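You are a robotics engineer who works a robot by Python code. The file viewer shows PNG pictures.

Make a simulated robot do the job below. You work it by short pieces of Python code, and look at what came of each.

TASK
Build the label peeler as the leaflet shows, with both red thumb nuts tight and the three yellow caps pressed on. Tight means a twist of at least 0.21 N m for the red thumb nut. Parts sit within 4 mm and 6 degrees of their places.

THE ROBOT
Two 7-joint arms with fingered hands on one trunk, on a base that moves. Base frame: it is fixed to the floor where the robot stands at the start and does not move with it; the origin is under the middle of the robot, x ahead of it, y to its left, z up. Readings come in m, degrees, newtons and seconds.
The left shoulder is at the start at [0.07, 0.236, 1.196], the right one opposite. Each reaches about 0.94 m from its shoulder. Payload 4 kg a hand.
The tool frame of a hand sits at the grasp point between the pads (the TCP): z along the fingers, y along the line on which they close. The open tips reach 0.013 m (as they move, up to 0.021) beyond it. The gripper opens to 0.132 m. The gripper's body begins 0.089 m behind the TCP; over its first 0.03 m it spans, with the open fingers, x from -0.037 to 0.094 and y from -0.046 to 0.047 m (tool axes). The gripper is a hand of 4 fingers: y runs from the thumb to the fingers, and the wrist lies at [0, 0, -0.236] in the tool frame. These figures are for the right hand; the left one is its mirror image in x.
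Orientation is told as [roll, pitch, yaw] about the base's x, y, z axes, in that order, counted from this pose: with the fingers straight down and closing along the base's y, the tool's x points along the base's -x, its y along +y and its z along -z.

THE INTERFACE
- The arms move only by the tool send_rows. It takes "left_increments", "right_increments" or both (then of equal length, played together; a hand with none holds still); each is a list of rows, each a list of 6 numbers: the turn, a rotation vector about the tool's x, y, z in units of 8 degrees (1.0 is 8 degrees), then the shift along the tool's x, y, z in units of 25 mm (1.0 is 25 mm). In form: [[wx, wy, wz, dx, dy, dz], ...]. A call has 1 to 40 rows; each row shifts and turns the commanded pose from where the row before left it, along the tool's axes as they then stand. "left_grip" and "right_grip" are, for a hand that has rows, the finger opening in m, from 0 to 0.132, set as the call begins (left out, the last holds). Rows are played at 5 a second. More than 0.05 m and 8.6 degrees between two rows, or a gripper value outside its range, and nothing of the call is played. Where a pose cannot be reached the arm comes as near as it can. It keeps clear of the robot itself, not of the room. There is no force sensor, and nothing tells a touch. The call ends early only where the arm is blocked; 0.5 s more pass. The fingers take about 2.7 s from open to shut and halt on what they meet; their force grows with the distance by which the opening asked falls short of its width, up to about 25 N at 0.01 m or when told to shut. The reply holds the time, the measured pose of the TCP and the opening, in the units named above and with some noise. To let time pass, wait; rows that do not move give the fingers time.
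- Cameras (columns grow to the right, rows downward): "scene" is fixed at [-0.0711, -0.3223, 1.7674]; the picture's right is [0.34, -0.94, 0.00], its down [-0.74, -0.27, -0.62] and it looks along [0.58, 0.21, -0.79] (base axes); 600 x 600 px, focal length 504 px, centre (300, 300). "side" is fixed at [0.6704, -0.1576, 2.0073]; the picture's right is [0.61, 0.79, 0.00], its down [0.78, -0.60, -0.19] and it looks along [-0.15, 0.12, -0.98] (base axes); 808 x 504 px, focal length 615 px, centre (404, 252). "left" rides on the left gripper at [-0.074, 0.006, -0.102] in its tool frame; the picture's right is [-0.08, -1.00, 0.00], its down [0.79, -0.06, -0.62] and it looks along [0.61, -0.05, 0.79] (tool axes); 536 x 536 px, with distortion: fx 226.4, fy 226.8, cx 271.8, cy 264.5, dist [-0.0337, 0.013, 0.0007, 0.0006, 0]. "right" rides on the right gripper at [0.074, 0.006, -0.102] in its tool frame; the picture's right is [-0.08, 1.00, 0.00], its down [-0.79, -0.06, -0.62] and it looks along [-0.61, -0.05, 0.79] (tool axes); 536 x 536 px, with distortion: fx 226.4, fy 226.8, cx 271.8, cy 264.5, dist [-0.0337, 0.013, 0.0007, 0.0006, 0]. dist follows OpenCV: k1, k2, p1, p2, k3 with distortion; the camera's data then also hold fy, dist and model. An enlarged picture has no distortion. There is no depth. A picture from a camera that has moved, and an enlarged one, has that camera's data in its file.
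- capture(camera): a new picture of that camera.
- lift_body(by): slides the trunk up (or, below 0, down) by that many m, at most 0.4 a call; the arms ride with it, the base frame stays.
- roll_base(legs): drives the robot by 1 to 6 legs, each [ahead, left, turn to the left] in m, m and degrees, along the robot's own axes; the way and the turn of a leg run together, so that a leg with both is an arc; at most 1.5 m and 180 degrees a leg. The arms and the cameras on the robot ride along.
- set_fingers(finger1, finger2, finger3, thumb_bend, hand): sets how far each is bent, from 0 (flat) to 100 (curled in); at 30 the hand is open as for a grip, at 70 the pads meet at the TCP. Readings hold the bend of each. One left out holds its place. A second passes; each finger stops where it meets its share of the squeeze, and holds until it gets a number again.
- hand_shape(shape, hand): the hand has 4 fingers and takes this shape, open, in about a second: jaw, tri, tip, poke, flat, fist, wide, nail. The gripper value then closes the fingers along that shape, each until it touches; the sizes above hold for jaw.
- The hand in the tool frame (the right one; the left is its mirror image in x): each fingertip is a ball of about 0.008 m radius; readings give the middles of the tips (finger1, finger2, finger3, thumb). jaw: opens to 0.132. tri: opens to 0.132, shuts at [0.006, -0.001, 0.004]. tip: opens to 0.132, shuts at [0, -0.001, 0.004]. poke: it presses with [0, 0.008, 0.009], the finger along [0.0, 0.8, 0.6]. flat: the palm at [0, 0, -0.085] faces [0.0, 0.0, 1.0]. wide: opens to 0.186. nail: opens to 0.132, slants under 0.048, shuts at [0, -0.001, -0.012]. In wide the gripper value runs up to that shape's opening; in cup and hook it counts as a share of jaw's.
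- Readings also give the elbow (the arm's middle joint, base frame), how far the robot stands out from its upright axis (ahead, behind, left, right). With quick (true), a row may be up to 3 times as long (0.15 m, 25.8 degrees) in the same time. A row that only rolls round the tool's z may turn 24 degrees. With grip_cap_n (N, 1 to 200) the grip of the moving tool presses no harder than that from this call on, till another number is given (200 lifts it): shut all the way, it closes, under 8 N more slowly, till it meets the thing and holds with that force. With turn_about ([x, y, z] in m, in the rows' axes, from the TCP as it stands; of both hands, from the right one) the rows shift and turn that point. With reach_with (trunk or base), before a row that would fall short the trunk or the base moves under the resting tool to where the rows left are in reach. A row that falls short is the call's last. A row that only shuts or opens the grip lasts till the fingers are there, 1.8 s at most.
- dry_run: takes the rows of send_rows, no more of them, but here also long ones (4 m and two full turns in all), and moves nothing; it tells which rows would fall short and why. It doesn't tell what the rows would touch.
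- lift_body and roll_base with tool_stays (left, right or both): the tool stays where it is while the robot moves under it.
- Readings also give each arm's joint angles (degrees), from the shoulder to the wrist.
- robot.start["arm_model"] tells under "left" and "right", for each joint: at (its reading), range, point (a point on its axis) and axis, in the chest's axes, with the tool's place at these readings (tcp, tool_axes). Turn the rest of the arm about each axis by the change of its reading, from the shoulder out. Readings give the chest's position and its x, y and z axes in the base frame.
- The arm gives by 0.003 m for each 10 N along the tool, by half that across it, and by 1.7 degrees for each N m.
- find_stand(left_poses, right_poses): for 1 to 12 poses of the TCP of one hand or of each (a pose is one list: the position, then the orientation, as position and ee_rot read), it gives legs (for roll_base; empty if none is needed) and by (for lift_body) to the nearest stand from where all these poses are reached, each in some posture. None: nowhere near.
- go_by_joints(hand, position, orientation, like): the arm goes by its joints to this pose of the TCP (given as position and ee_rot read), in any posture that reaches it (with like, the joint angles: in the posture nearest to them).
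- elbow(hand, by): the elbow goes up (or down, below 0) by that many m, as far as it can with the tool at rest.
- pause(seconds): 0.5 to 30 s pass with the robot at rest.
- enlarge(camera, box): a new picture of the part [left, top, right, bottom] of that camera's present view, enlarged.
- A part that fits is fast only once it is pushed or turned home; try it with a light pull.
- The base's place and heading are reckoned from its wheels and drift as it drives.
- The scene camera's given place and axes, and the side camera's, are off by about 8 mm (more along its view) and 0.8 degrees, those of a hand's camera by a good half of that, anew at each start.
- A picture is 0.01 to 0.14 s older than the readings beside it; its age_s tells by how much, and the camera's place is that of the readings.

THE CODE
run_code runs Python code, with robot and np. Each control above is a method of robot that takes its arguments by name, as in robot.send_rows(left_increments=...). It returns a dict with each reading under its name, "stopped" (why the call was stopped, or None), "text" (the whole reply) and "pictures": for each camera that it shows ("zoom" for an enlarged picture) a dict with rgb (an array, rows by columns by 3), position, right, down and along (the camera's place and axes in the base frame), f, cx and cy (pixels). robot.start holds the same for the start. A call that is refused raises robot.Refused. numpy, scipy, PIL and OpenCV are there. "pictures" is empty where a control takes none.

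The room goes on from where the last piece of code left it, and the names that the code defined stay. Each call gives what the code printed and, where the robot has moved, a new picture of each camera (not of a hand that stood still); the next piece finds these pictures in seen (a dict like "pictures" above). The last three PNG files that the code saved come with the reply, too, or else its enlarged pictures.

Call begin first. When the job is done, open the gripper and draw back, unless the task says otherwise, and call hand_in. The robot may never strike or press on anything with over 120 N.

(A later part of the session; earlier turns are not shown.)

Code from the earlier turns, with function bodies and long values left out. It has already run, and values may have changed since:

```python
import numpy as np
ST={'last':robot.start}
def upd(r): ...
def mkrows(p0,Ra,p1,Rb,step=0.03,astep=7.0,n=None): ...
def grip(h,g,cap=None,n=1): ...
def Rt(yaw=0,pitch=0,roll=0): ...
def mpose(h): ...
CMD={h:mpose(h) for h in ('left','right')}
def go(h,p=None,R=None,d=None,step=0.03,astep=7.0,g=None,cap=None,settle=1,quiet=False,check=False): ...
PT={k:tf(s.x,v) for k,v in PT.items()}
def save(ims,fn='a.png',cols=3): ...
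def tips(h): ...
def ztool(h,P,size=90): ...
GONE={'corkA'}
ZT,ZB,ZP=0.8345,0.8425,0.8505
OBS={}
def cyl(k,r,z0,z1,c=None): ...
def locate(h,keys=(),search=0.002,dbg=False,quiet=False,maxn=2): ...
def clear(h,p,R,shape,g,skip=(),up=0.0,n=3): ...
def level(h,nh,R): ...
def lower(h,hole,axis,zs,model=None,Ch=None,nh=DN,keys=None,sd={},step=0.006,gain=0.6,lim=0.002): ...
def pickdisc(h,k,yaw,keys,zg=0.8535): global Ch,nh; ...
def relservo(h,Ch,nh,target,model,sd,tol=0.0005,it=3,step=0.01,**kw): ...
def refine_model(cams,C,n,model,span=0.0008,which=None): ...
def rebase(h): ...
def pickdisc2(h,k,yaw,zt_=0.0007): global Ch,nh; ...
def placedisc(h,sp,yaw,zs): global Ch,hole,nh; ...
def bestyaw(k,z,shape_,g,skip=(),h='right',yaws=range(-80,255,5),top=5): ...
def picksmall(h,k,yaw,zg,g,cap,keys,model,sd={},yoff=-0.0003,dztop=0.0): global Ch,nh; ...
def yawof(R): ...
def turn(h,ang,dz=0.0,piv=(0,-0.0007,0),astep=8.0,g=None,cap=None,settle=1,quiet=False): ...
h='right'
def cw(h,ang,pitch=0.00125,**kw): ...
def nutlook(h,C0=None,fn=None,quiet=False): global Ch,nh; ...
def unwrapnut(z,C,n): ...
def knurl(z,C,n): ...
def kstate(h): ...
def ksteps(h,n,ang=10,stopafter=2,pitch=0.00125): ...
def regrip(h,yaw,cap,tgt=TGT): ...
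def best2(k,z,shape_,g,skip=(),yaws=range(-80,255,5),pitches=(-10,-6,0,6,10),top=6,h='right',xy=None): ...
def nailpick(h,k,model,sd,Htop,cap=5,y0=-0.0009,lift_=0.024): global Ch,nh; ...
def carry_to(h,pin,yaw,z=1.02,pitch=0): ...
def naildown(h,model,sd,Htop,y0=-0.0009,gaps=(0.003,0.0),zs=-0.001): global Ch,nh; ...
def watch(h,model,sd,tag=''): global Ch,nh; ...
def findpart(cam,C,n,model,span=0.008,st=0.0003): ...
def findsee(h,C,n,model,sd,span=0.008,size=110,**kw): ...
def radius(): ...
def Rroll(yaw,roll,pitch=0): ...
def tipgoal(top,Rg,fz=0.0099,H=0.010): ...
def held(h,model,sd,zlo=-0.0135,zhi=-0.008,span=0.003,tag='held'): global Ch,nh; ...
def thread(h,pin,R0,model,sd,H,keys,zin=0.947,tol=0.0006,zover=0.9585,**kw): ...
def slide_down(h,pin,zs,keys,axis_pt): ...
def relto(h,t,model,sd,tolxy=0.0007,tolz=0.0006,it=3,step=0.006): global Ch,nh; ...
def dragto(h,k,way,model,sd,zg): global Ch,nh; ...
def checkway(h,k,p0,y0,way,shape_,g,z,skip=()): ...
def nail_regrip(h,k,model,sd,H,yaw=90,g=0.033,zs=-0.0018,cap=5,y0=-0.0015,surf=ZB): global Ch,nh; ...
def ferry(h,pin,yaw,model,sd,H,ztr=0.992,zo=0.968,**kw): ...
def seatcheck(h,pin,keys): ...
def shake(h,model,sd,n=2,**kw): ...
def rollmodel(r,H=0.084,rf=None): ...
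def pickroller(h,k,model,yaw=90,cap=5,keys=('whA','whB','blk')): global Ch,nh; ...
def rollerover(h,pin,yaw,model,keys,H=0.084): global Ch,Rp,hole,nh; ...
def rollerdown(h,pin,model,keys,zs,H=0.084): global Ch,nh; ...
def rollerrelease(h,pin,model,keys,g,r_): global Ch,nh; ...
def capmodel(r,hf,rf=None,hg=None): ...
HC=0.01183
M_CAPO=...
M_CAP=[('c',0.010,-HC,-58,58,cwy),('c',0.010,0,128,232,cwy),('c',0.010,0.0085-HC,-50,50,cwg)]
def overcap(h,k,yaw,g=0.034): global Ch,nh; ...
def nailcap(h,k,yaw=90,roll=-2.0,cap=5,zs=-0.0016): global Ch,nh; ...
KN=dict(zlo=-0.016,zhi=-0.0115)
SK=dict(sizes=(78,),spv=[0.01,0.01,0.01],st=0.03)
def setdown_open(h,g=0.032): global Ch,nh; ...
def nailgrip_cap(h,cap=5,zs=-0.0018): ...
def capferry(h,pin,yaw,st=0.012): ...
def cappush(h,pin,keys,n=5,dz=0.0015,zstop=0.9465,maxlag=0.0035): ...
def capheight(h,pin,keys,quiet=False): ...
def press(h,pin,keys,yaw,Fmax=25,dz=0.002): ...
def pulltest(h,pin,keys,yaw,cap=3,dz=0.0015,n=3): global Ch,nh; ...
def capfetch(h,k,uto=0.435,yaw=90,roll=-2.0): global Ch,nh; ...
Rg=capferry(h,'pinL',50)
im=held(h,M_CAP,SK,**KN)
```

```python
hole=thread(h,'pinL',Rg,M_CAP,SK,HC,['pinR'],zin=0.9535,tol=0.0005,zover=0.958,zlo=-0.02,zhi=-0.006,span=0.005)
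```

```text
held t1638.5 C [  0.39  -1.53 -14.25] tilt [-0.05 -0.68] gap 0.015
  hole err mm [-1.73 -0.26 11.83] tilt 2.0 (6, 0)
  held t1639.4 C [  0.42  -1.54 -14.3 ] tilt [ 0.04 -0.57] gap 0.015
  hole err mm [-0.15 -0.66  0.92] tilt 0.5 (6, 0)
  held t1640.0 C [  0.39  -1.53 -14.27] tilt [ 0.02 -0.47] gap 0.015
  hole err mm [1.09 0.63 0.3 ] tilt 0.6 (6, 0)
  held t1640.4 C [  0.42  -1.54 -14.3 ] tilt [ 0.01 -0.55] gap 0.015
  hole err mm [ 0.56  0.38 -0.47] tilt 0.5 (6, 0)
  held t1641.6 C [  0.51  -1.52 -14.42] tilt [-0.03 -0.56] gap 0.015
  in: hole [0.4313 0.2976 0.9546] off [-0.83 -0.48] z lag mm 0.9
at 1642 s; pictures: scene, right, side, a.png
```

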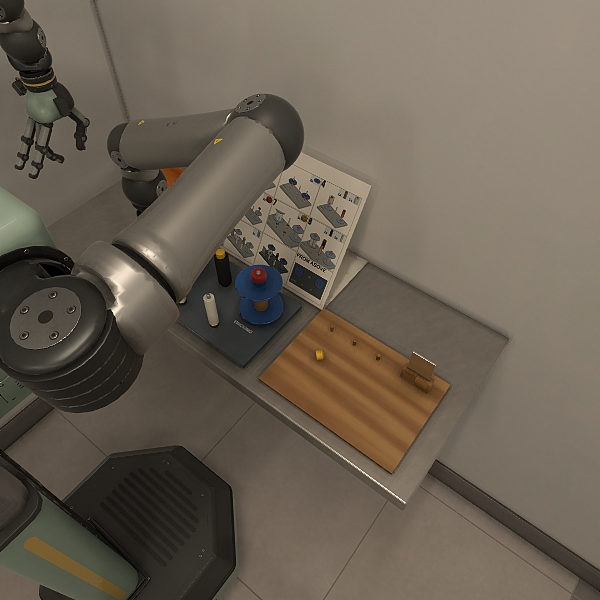

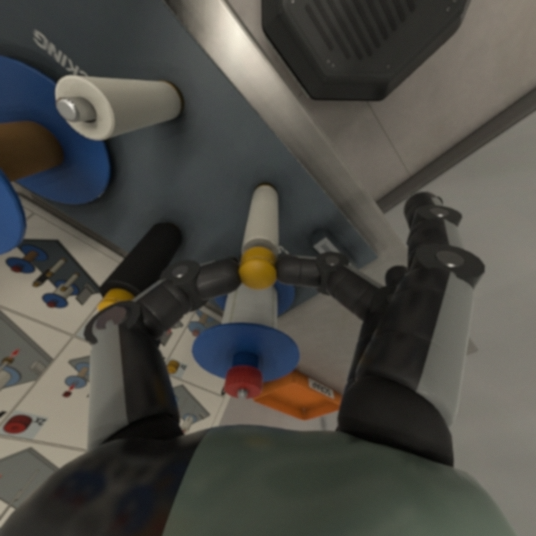

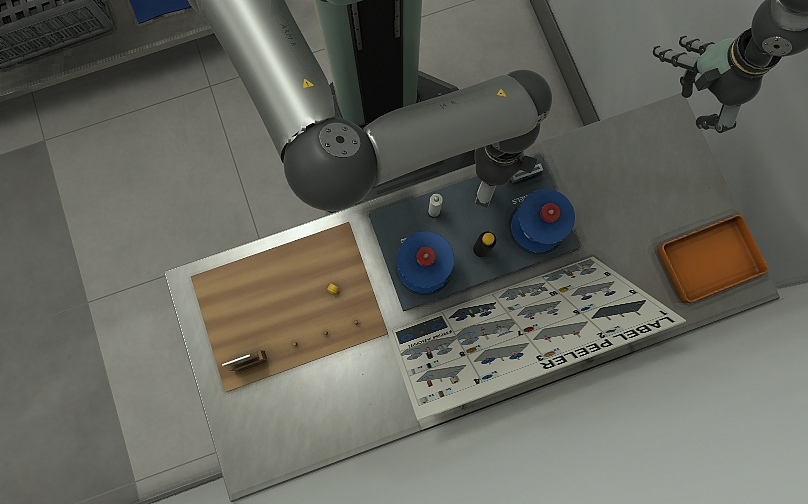

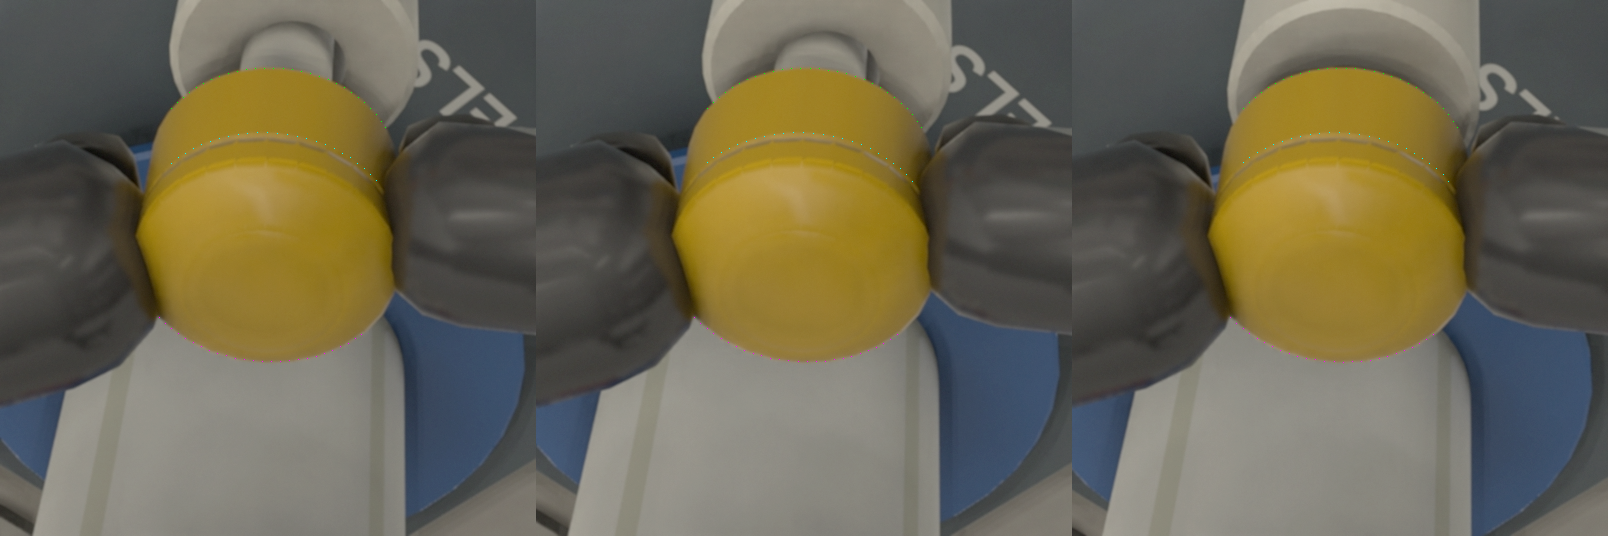

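```python
cappush(h,'pinL',['pinR'],n=6)
```

```text
held t1642.3 C [  0.61  -1.65 -15.13] tilt [ 0.9  -0.24] gap 0.014
   bottom 0.9537 off [-0.24  0.17] tilt [-1.2 -0.4] lag -0.1 (4, 0)
  held t1642.8 C [  0.71  -1.89 -14.7 ] tilt [1.24 0.83] gap 0.0122
   bottom 0.9515 off [ 0.5  -0.27] tilt [-2.3 -0. ] lag -0.4 (4, 0)
  held t1643.5 C [  0.79  -1.9  -14.69] tilt [1.39 1.02] gap 0.0122
   bottom 0.9501 off [0.56 0.07] tilt [-2.5  0.1] lag -0.3 (4, 0)
  held t1644.1 C [  0.84  -1.88 -14.63] tilt [1.84 1.  ] gap 0.0121
   bottom 0.9490 off [ 0.49 -0.6 ] tilt [-2.7 -0.4] lag 0.2 (3, 0)
  held t1645.2 C [  0.74  -1.89 -14.56] tilt [1.59 0.8 ] gap 0.012
   bottom 0.9468 off [ 0.5  -0.64] tilt [-2.5 -0.3] lag -0.4 (5, 0)
  held t1646.0 C [  0.63  -1.95 -14.57] tilt [1.37 0.61] gap 0.012
   bottom 0.9461 off [ 0.18 -0.19] tilt [-2.2 -0.2] lag 0.3 (5, 0)
at 1646 s; pictures: scene, right, side, a.png
```

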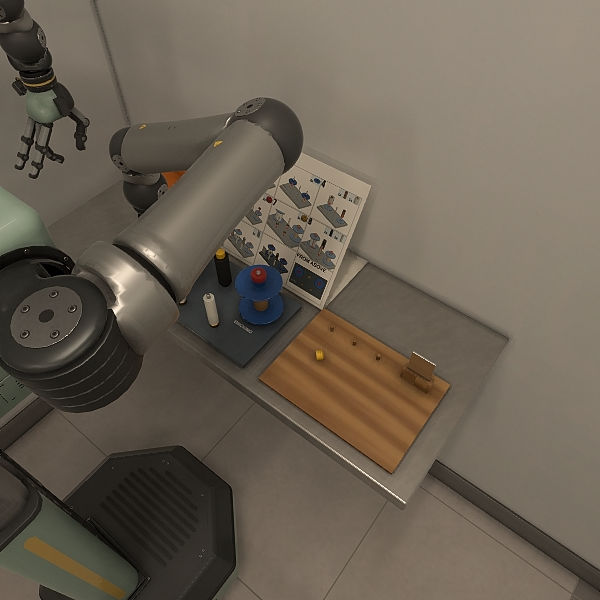

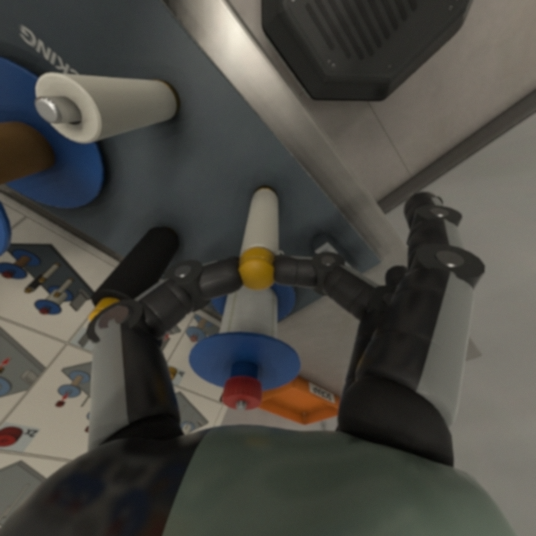

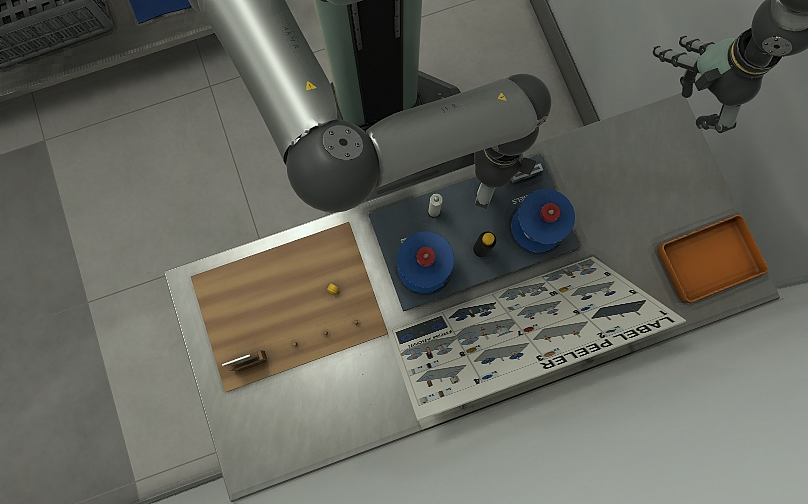

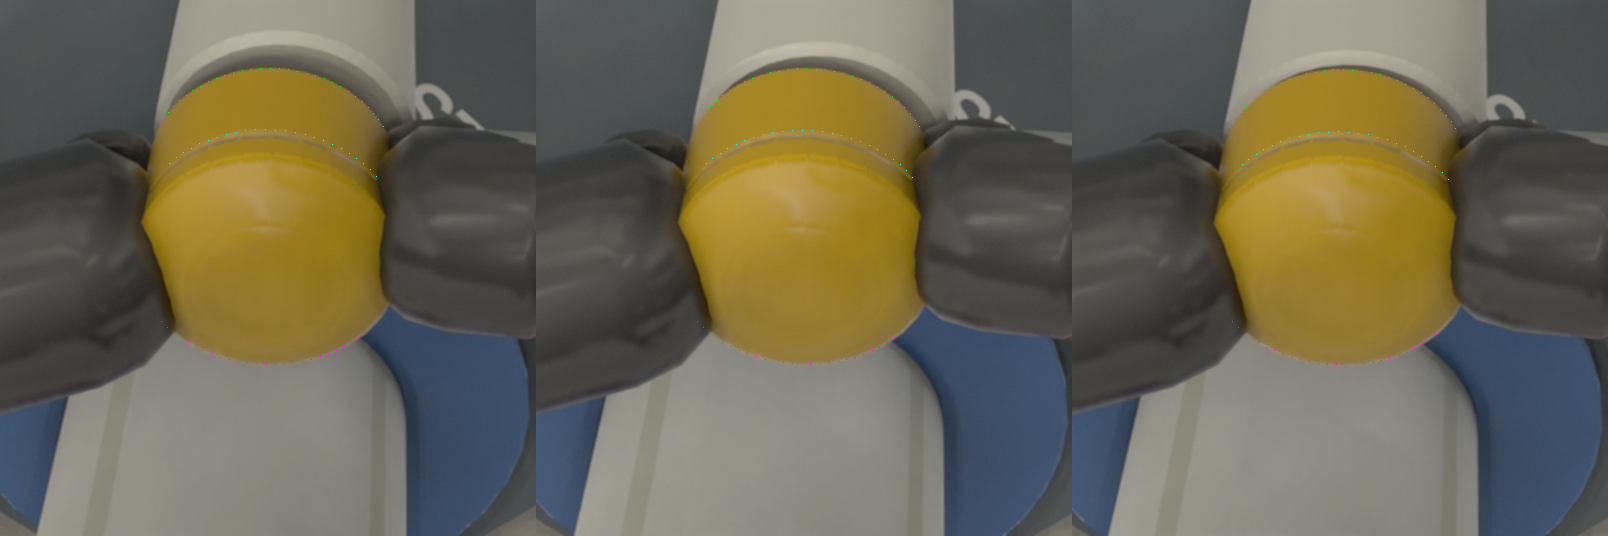

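```python
grip(h,0.032,cap=5); grip(h,0.032,n=2)
im=capheight(h,'pinL',['pinR']); rebase(h)
go(h,d=[0,0,0.025],step=0.008,settle=0,quiet=True); go(h,d=[0,0,0.03],settle=1,quiet=True)
im2=capheight(h,'pinL',['pinR']); save([im,im2])
```

```text
cap on pinL bottom 0.9454 off [-0.04  0.09] tilt [-0.1  0.3] score 0.85 (4, 0)
  cap on pinL bottom 0.9449 off [0.02 0.35] tilt [-0.1 -0.5] score 0.86 (11, 0)
at 1650 s; pictures: scene, right, side, a.png
```

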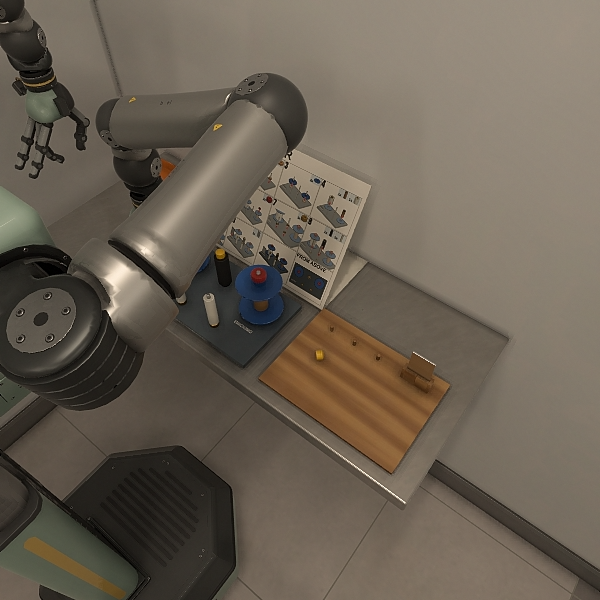

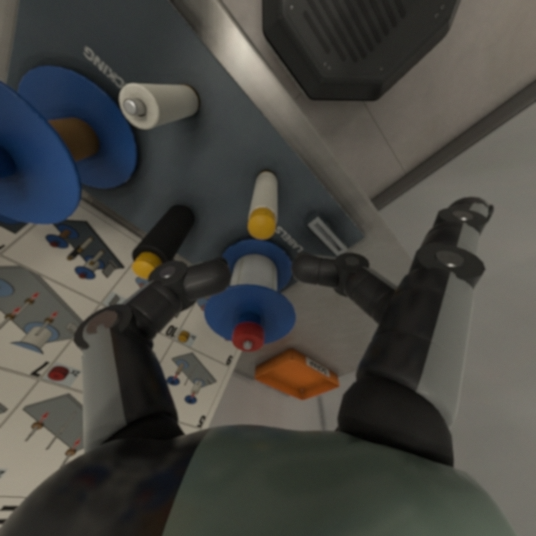

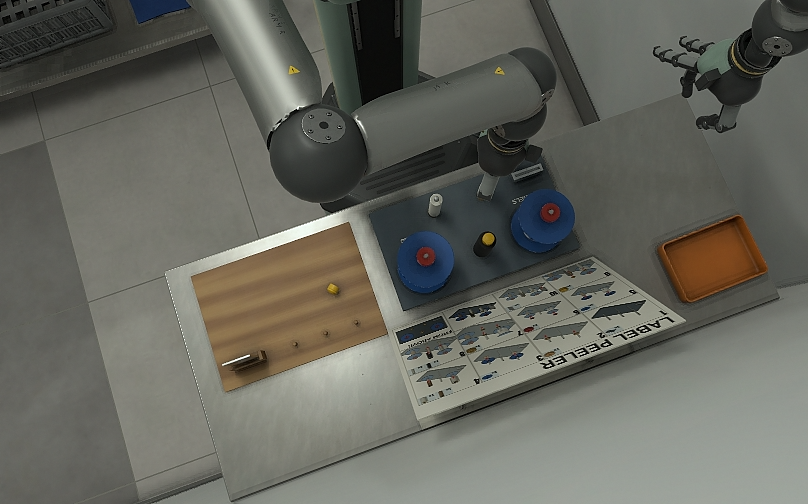

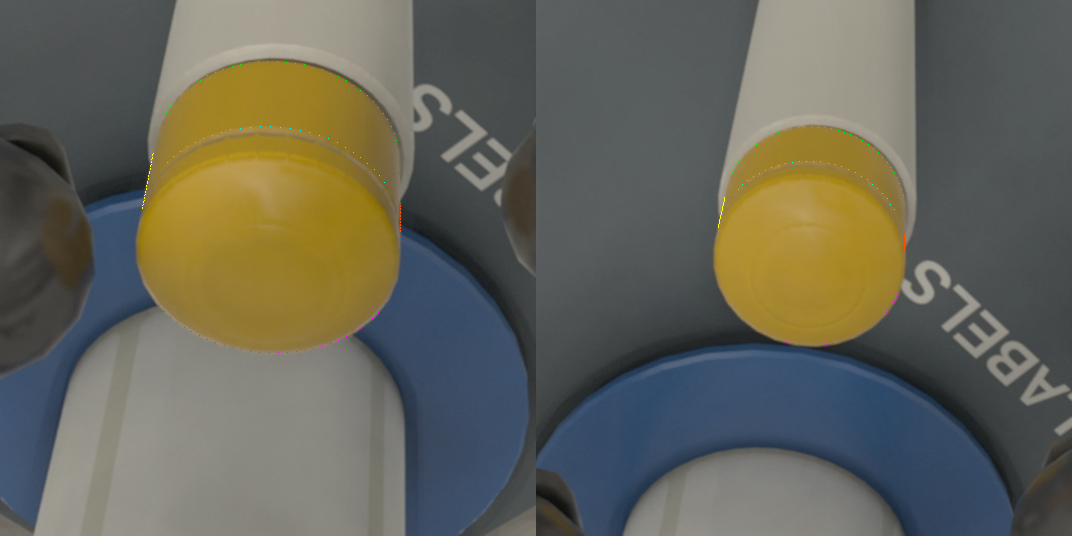

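```python
pulltest(h,'pinL',['pinR'],50)
```

```text
servo err mm [ 1.15 -0.1  -0.67] n (7, 0) tries 1 true-cmd [ 1.2 -0.1 -0.7] [-0.02 -0.13 -0.03]
  servo err mm [ 0.43 -0.23 -0.42] n (6, 0) tries 3 true-cmd [ 1.9  0.6 -0.3] [ 0.03 -0.13 -0.14]
  cap on pinL bottom 0.9452 off [-0.4   0.27] tilt [ 0.2 -0.5] score 0.76 (6, 0)
  closed after 3 gap 0.0142 [[0.0239, 0.0911, -0.0027], [-0.0001, 0.0159, 0.005], [-0.0227, 0.0914, -0.0036], [-0.0004, -0.0174, 0.0037]]
  held t1662.1 C [0.31 0.04 2.97] tilt [-0.25 -0.24] gap 0.0142
   up 0.0: bottom 0.9454 tilt [0.2 0. ] lag 0.0
  held t1662.6 C [ 0.29 -0.37  3.33] tilt [ 0.23 -0.09] gap 0.0143
   up 1.5: bottom 0.9459 tilt [-0.2 -0.2] lag -0.6
  held t1663.2 C [ 0.2  -0.69  3.55] tilt [2.15 0.2 ] gap 0.0137
   up 3.0: bottom 0.9479 tilt [-1.8 -1.5] lag 0.1
   LOOSE
  cap on pinL bottom 0.9452 off [-0.4  -0.02] tilt [ 0.1 -0.2] score 0.87 (6, 0)
at 1668 s; pictures: scene, right, side, a.png
```

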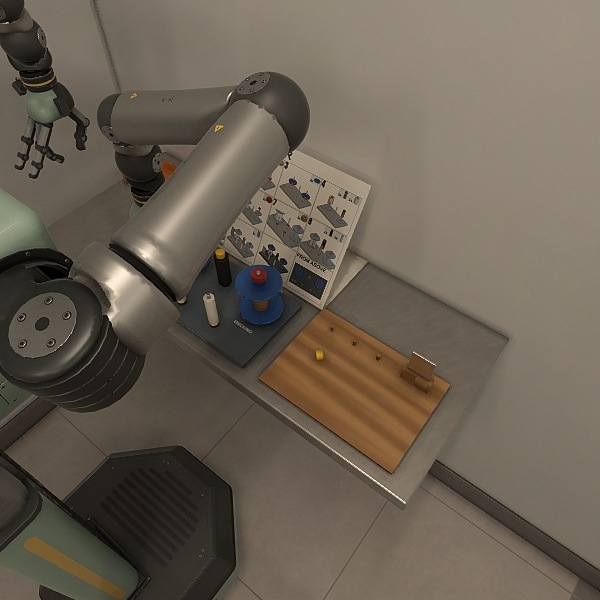

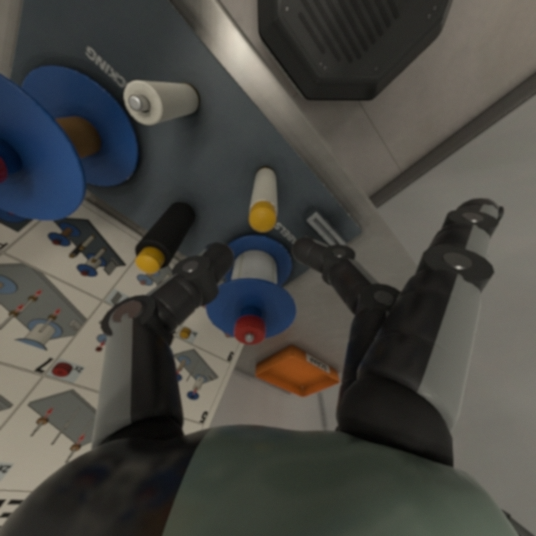

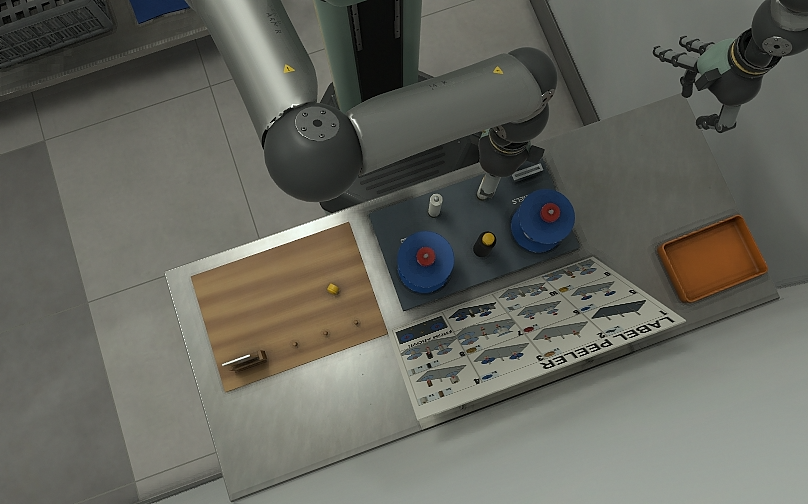

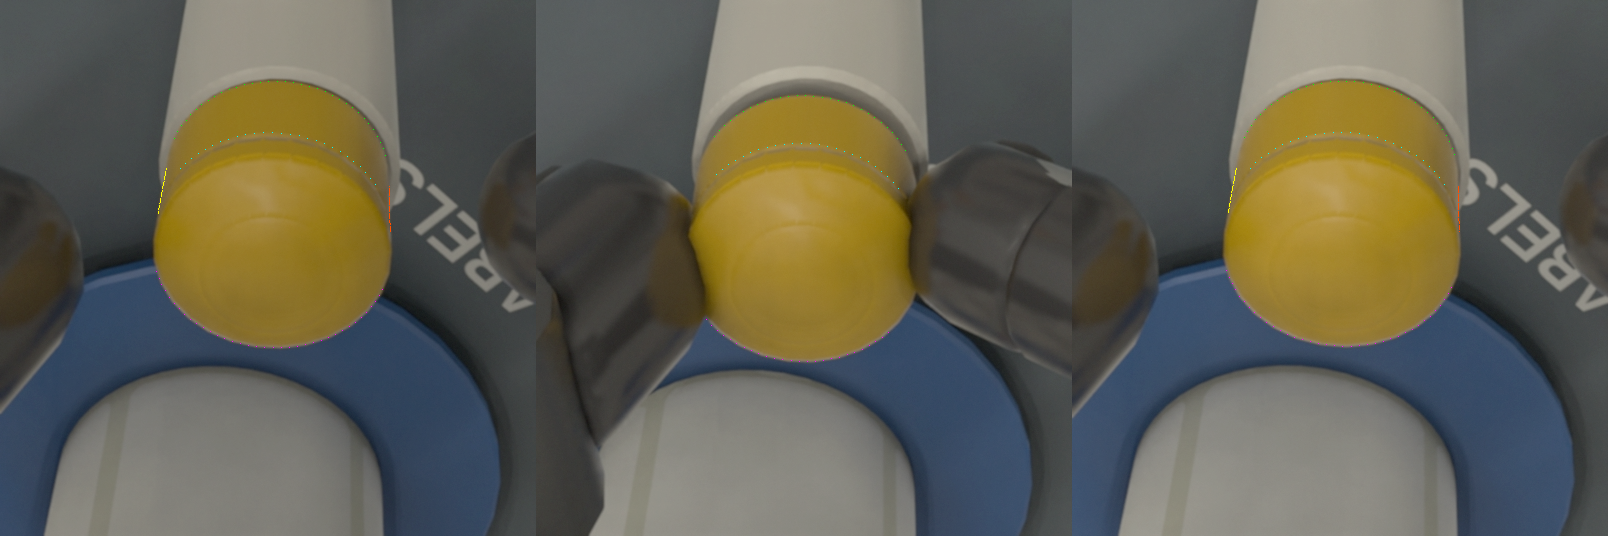

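```python
go(h,d=[0,0,0.01],settle=0,quiet=True)
print(CMD[h][0])
upd(robot.hand_shape(shape='poke',hand=h)); print(tips(h).round(4))
press(h,'pinL',['pinR'],50,Fmax=24)
```

```text
[0.431  0.2986 1.0157]
[[ 0.0231  0.0086 -0.0319]
 [-0.0002  0.01   -0.0307]
 [-0.0231  0.0089 -0.0318]
 [-0.0001  0.0028  0.0038]]
  servo err mm [0.06 0.23 0.36] n (10, 0) tries 2 true-cmd [-0.2 -0.1  0.3] [ 0.02 -0.16 -0.1 ]
  TCP 0.9786 lag 0.3 mm (1 N) thumb [ 0.2 -0.3  3.1] off [ 1.  -1.4] rim [(0.9451, 14.5)] (10, 0)
  TCP 0.9770 lag 0.6 mm (2 N) thumb [ 0.2 -0.3  3.1] off [-0.5 -0.7] rim [(0.9447, 9.0)] (9, 0)
  TCP 0.9753 lag 0.9 mm (3 N) thumb [ 0.2 -0.3  3.1] off [ 0.5 -1.2] rim [(0.9444, 12.7)] (8, 0)
  TCP 0.9747 lag 2.3 mm (8 N) thumb [0.1 1.  3.1] off [-0.5  1. ] rim [(0.9453, 22.3)] (8, 0)
  TCP 0.9742 lag 3.8 mm (13 N) thumb [0.1 1.7 2.8] off [-0.7  1. ] rim [(0.9453, 20.9)] (8, 0)
  TCP 0.9741 lag 5.7 mm (19 N) thumb [0.1 1.7 2.8] off [-0.5  0.9] rim [(0.9453, 22.4)] (8, 0)
  TCP 0.9740 lag 7.6 mm (25 N) thumb [0.1 2.1 2.7] off [-0.4  1.3] rim [(0.9463, 20.4)] (8, 0)
  cap on pinL bottom 0.9452 off [ 0.23 -0.17] tilt [ 0.2 -0.3] score 0.87 (13, 0)
at 1679 s; pictures: scene, right, side, a.png
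```

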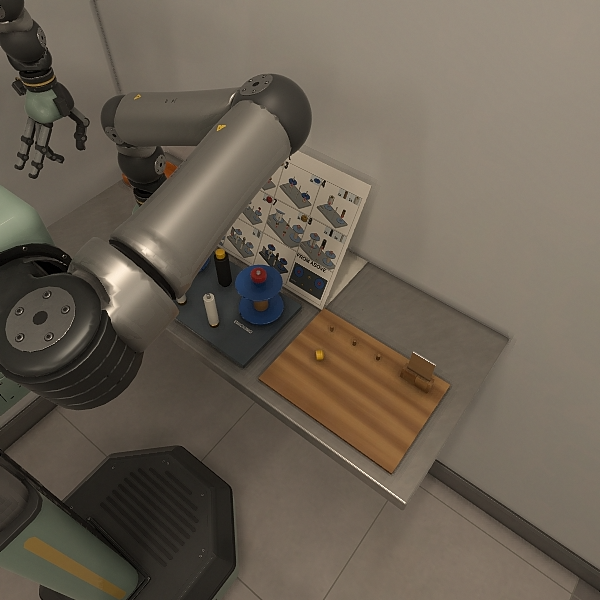

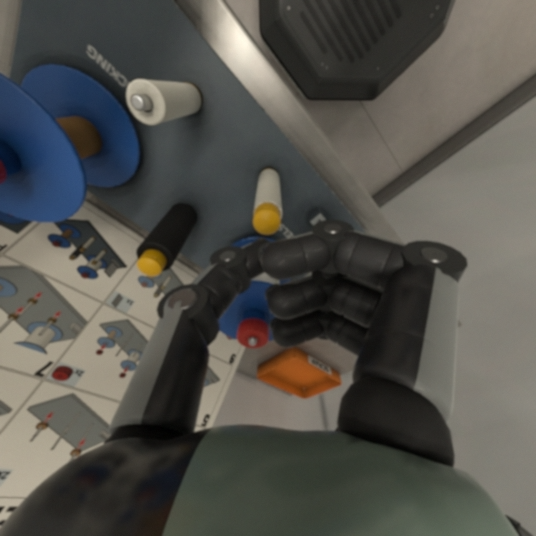

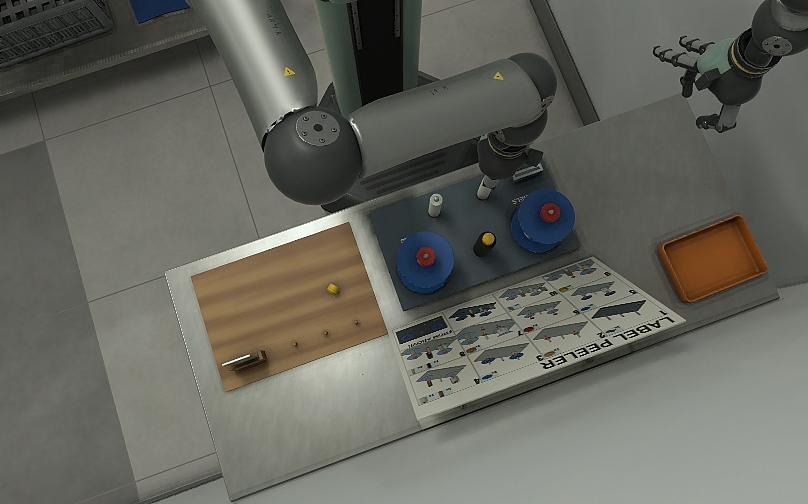

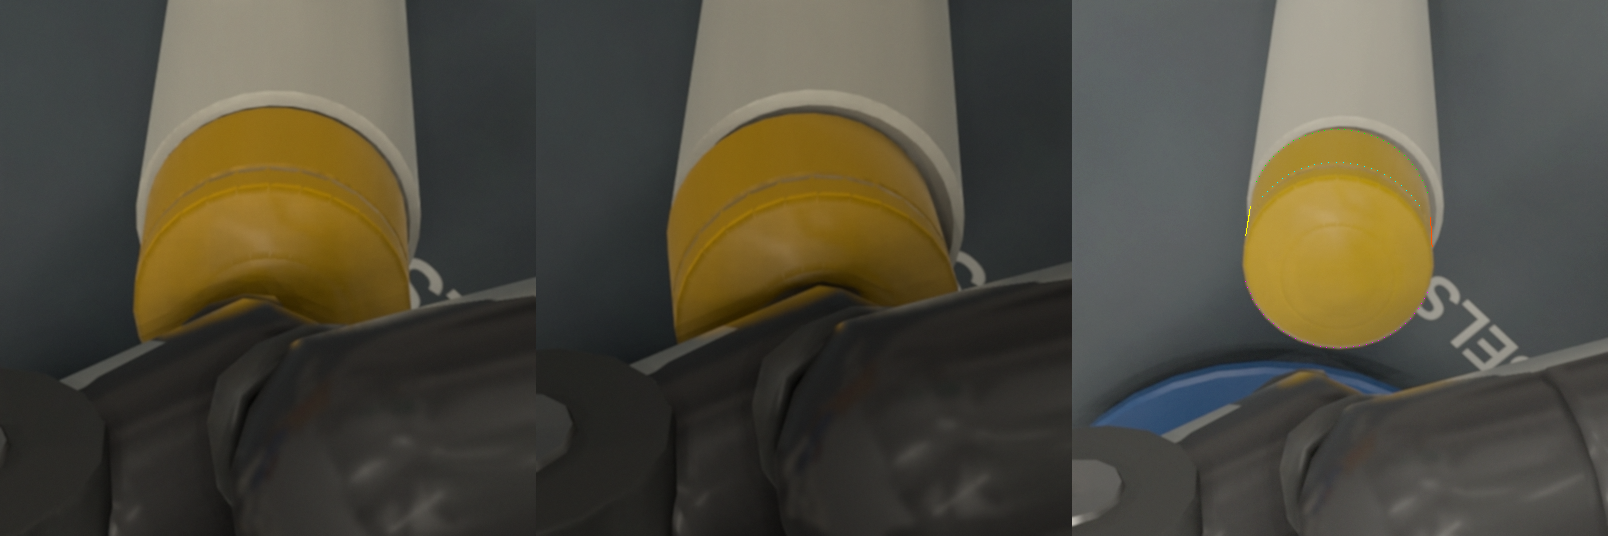

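```python
pulltest(h,'pinL',['pinR'],50)
```

```text
servo err mm [ 0.48  0.16 -0.72] n (7, 0) tries 1 true-cmd [ 0.5  0.2 -0.7] [-0.01 -0.15 -0.02]
  servo err mm [-0.29 -0.02 -0.58] n (6, 0) tries 3 true-cmd [ 0.8 -0.1 -1.2] [ 0.   -0.15  0.  ]
  cap on pinL bottom 0.9452 off [ 0.12 -0.48] tilt [-0.2  0. ] score 0.87 (6, 0)
  closed after 3 gap 0.0174 [[0.0221, 0.091, -0.003], [-0.0004, 0.0145, 0.0053], [-0.0238, 0.0897, -0.0038], [0.0002, -0.0193, 0.0037]]
  held t1690.6 C [ 0.2  -1.17  2.59] tilt [-0.04 -0.17] gap 0.0174
   up 0.0: bottom 0.9454 tilt [ 0.  -0.1] lag 0.0
  held t1691.3 C [ 0.09 -1.39  3.53] tilt [-0.1  -0.37] gap 0.0174
   up 1.5: bottom 0.9459 tilt [ 0.3 -0.2] lag -0.0
  held t1692.0 C [ 0.37 -1.73  4.61] tilt [ 0.05 -0.38] gap 0.0169
   up 3.0: bottom 0.9455 tilt [ 0.1 -0.3] lag -0.8
  held t1692.7 C [ 0.81 -1.77  7.17] tilt [ 0.01 -0.9 ] gap 0.016
   up 4.5: bottom 0.9453 tilt [ 0.5 -0.6] lag 0.1
  cap on pinL bottom 0.9455 off [-0.06 -0.21] tilt [-0.2  0.1] score 0.83 (6, 0)
at 1697 s; pictures: scene, right, side, a.png
```

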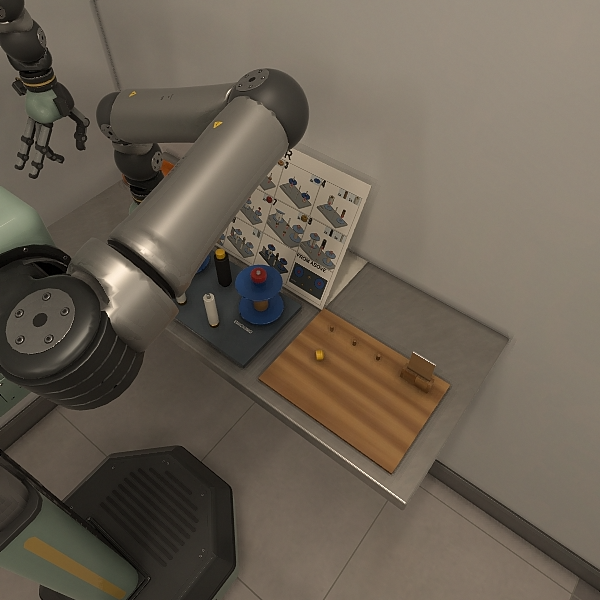

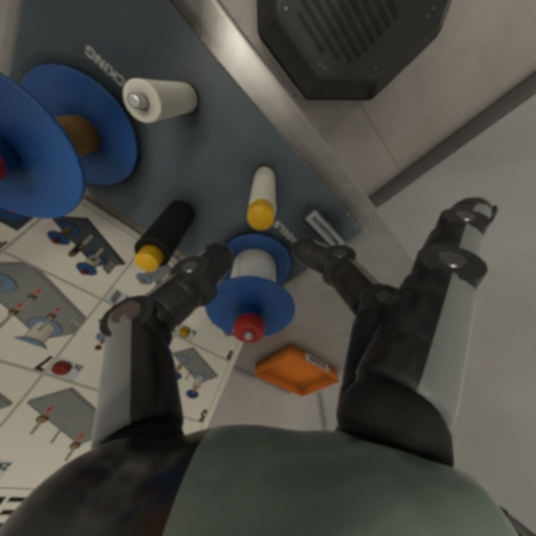

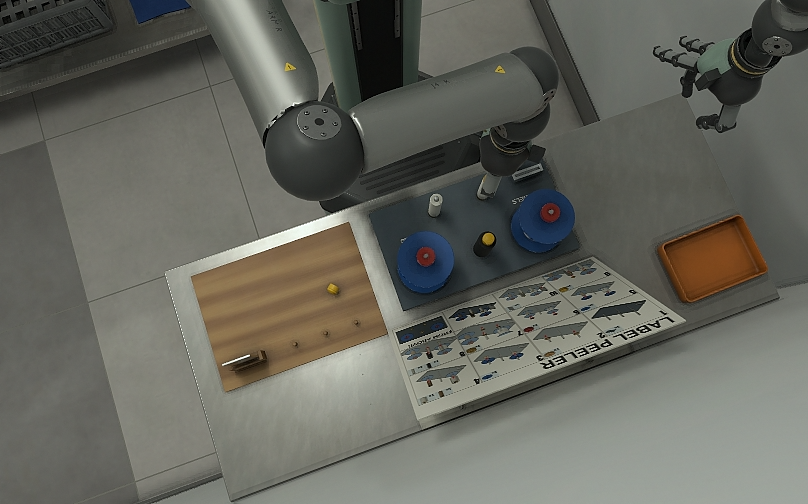

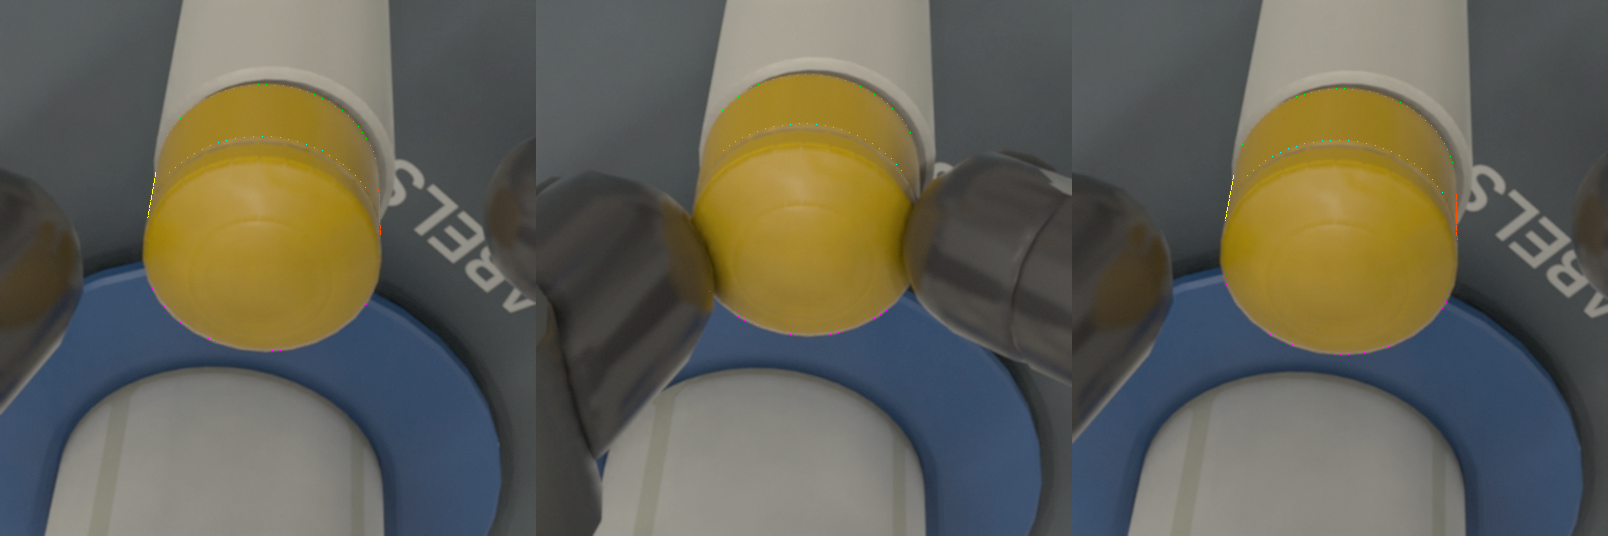

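```python
cyl('cappinL',0.010,0.9445,0.961,PT['pinL']); GONE.add('pinL')
print([(cv[0],)+tuple(np.round(x,4) if np.ndim(x)==0 and not isinstance(x,str) and not callable(x) else '...' for x in cv[1:]) for cv in M_CAPO])
print(list(OBS.keys()), GONE)
```

```text
[('c', np.float64(0.01), np.float64(-0.0118), np.int64(-70), np.int64(70), '...'), ('c', np.float64(0.01), np.int64(0), np.int64(105), np.int64(255), '...'), ('c', np.float64(0.01), np.float64(-0.0033), np.int64(-55), np.int64(55), '...'), ('l', np.float64(0.01), np.float64(-0.01), np.float64(-0.003), np.int64(1), '...'), ('l', np.float64(0.01), np.float64(-0.01), np.float64(-0.003), np.int64(-1), '...')]
['pinR', 'pinL', 'pinB', 'spL', 'spR', 'corkR', 'slot', 'peel', 'holder', 'tray', 'corkL', 'plate', 'board', 'dR', 'dRf', 'dL', 'dLf', 'coreR', 'rollL', 'prop', 'wall', 'uR', 'uRf', 'uL', 'uLf', 'redA', 'redB', 'spcB', 'spcpinL', 'spcpinR', 'rolpinB', 'pegK', 'pegB', 'rolpinL', 'pegA', 'rolpinR', 'capA', 'cappinB', 'cappinL'] {'brB', 'corkA', 'spL', 'redA', 'corkB', 'whB', 'capC', 'core', 'discD', 'discC', 'blk', 'capB', 'redB', 'discA', 'capA', 'pinB', 'spR', 'pinL', 'roll', 'whA', 'brA', 'discB', 'brC'}
at 1697 s; pictures: none, as the robot has not moved
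```

```python
go(h,[0.44,0.28,1.03],settle=0,quiet=True)
go(h,[0.48,-0.03,1.03],Rt(20),settle=0,check=True)
go(h,[0.50,-0.03,0.93],Rt(-20),settle=1,check=True)
def dry(h,seq):
    p0,Ra=CMD[h]; rows=[]
    for p,R in seq:
        rows+=mkrows(p0,Ra,np.array(p,float),R,0.05,12.0); p0,Ra=np.array(p,float),R
    return robot.dry_run(**{h+'_increments':rows[:40]})['text'], len(rows)
print(dry(h,[([0.5036,-0.033,0.90],Rt(-43,28)),([0.5036,-0.033,0.857],Rt(-43,28)),([0.5036,-0.033,0.86],Rt(-43,-35))]))
print(dry(h,[([0.5036,-0.033,0.90],Rt(-43,28)),([0.5036,-0.033,0.857],Rt(-43,28)),([0.47,-0.09,0.86],Rt(-20,0)),([0.47,-0.09,0.86],Rt(0,-35))]))
print(dry(h,[([0.5036,-0.033,0.90],Rt(-43,28)),([0.5036,-0.033,0.857],Rt(-43,28)),([0.47,-0.09,0.86],Rt(40,0)),([0.47,-0.09,0.86],Rt(40,-35))]))
```

```text
right t1701.3 cmd [ 0.48 -0.03  1.03] err mm [ 0.1  0.7 -0.4] deg [0.  0.  0.1] gap 0.035 q [115, 52, -122, 122, -72, 7, 46]
right t1703.0 cmd [ 0.5  -0.03  0.93] err mm [ 0.8  0.5 -0.8] deg [ 0.   0.3 -0.1] gap 0.035 q [101, 48, -124, 112, -64, -3, 81]
('every row is in reach\nright fingertips at the last pose, as now bent (base frame): [[0.546, -0.112, 0.856], [0.493, -0.176, 0.854], [0.564, -0.146, 0.882], [0.447, -0.2, 0.856]]', 11)
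('every row is in reach\nright fingertips at the last pose, as now bent (base frame): [[0.426, -0.123, 0.856], [0.43, -0.207, 0.854], [0.463, -0.136, 0.882], [0.413, -0.256, 0.856]]', 13)
('every row is in reach\nright fingertips at the last pose, as now bent (base frame): [[0.357, -0.144, 0.856], [0.413, -0.205, 0.854], [0.393, -0.131, 0.882], [0.432, -0.254, 0.856]]', 16)
at 1703 s; pictures: scene, right, side
```

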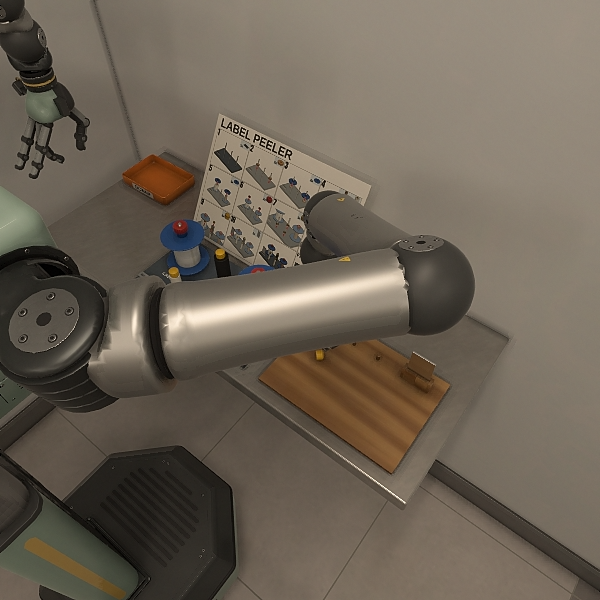

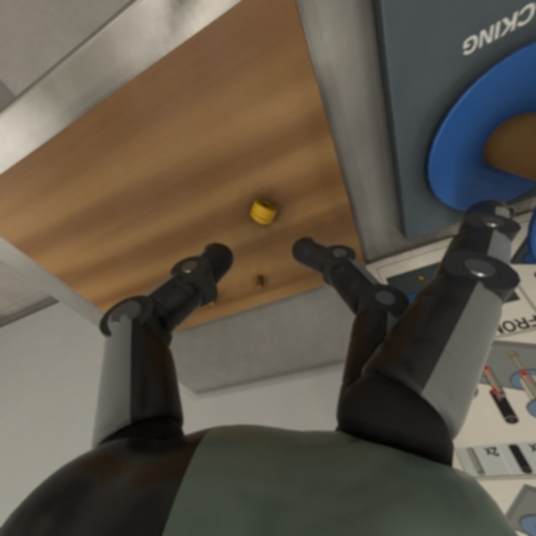

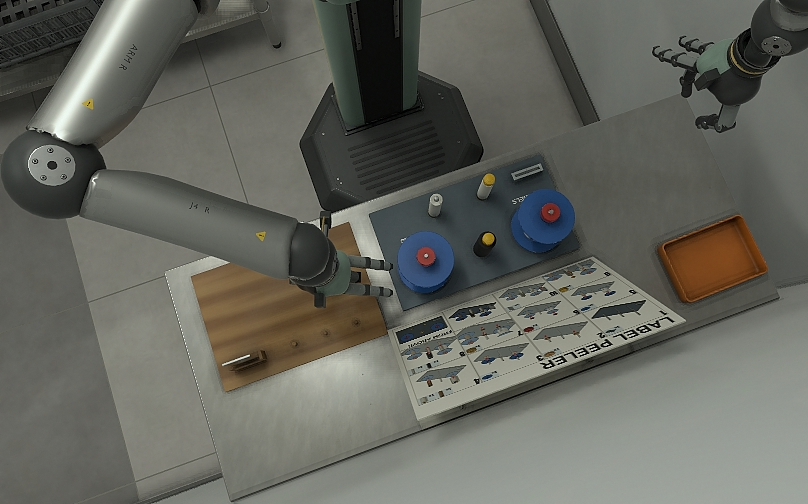

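```python
Pc=np.array([0.5036,-0.0332,ZB+0.010])
Rg=Rroll(-43,0,26)
print(clear(h,Pc+[0,0,0.0045],Rg,'tip',0.034,skip=('capA',),up=0.05,n=4))
go(h,Pc+[0,0,0.04],Rg,settle=2,check=True)
pm,Rm=mpose(h); Ct=Rm.T@(Pc-pm); z=ztool(h,Ct,70); save([z['rgb']]); print(Ct,tips(h))
```

```text
[('board', -7.2), ('pegA', 1.8), ('prop', 9.8), ('leaflet', 15.9)]
right t1704.7 cmd [ 0.5036 -0.0332  0.8925] err mm [-1.6  0.2 -0.5] deg [0.3 0.  0.1] gap 0.035 q [90, 46, -120, 86, -63, 28, 82]
[-0.0186  0.0008  0.0349] [[ 0.0226  0.1021 -0.0132]
 [-0.0002  0.0247  0.0047]
 [-0.0229  0.1023 -0.0125]
 [ 0.0003 -0.0271  0.0027]]
at 1705 s; pictures: scene, right, side, a.png
```

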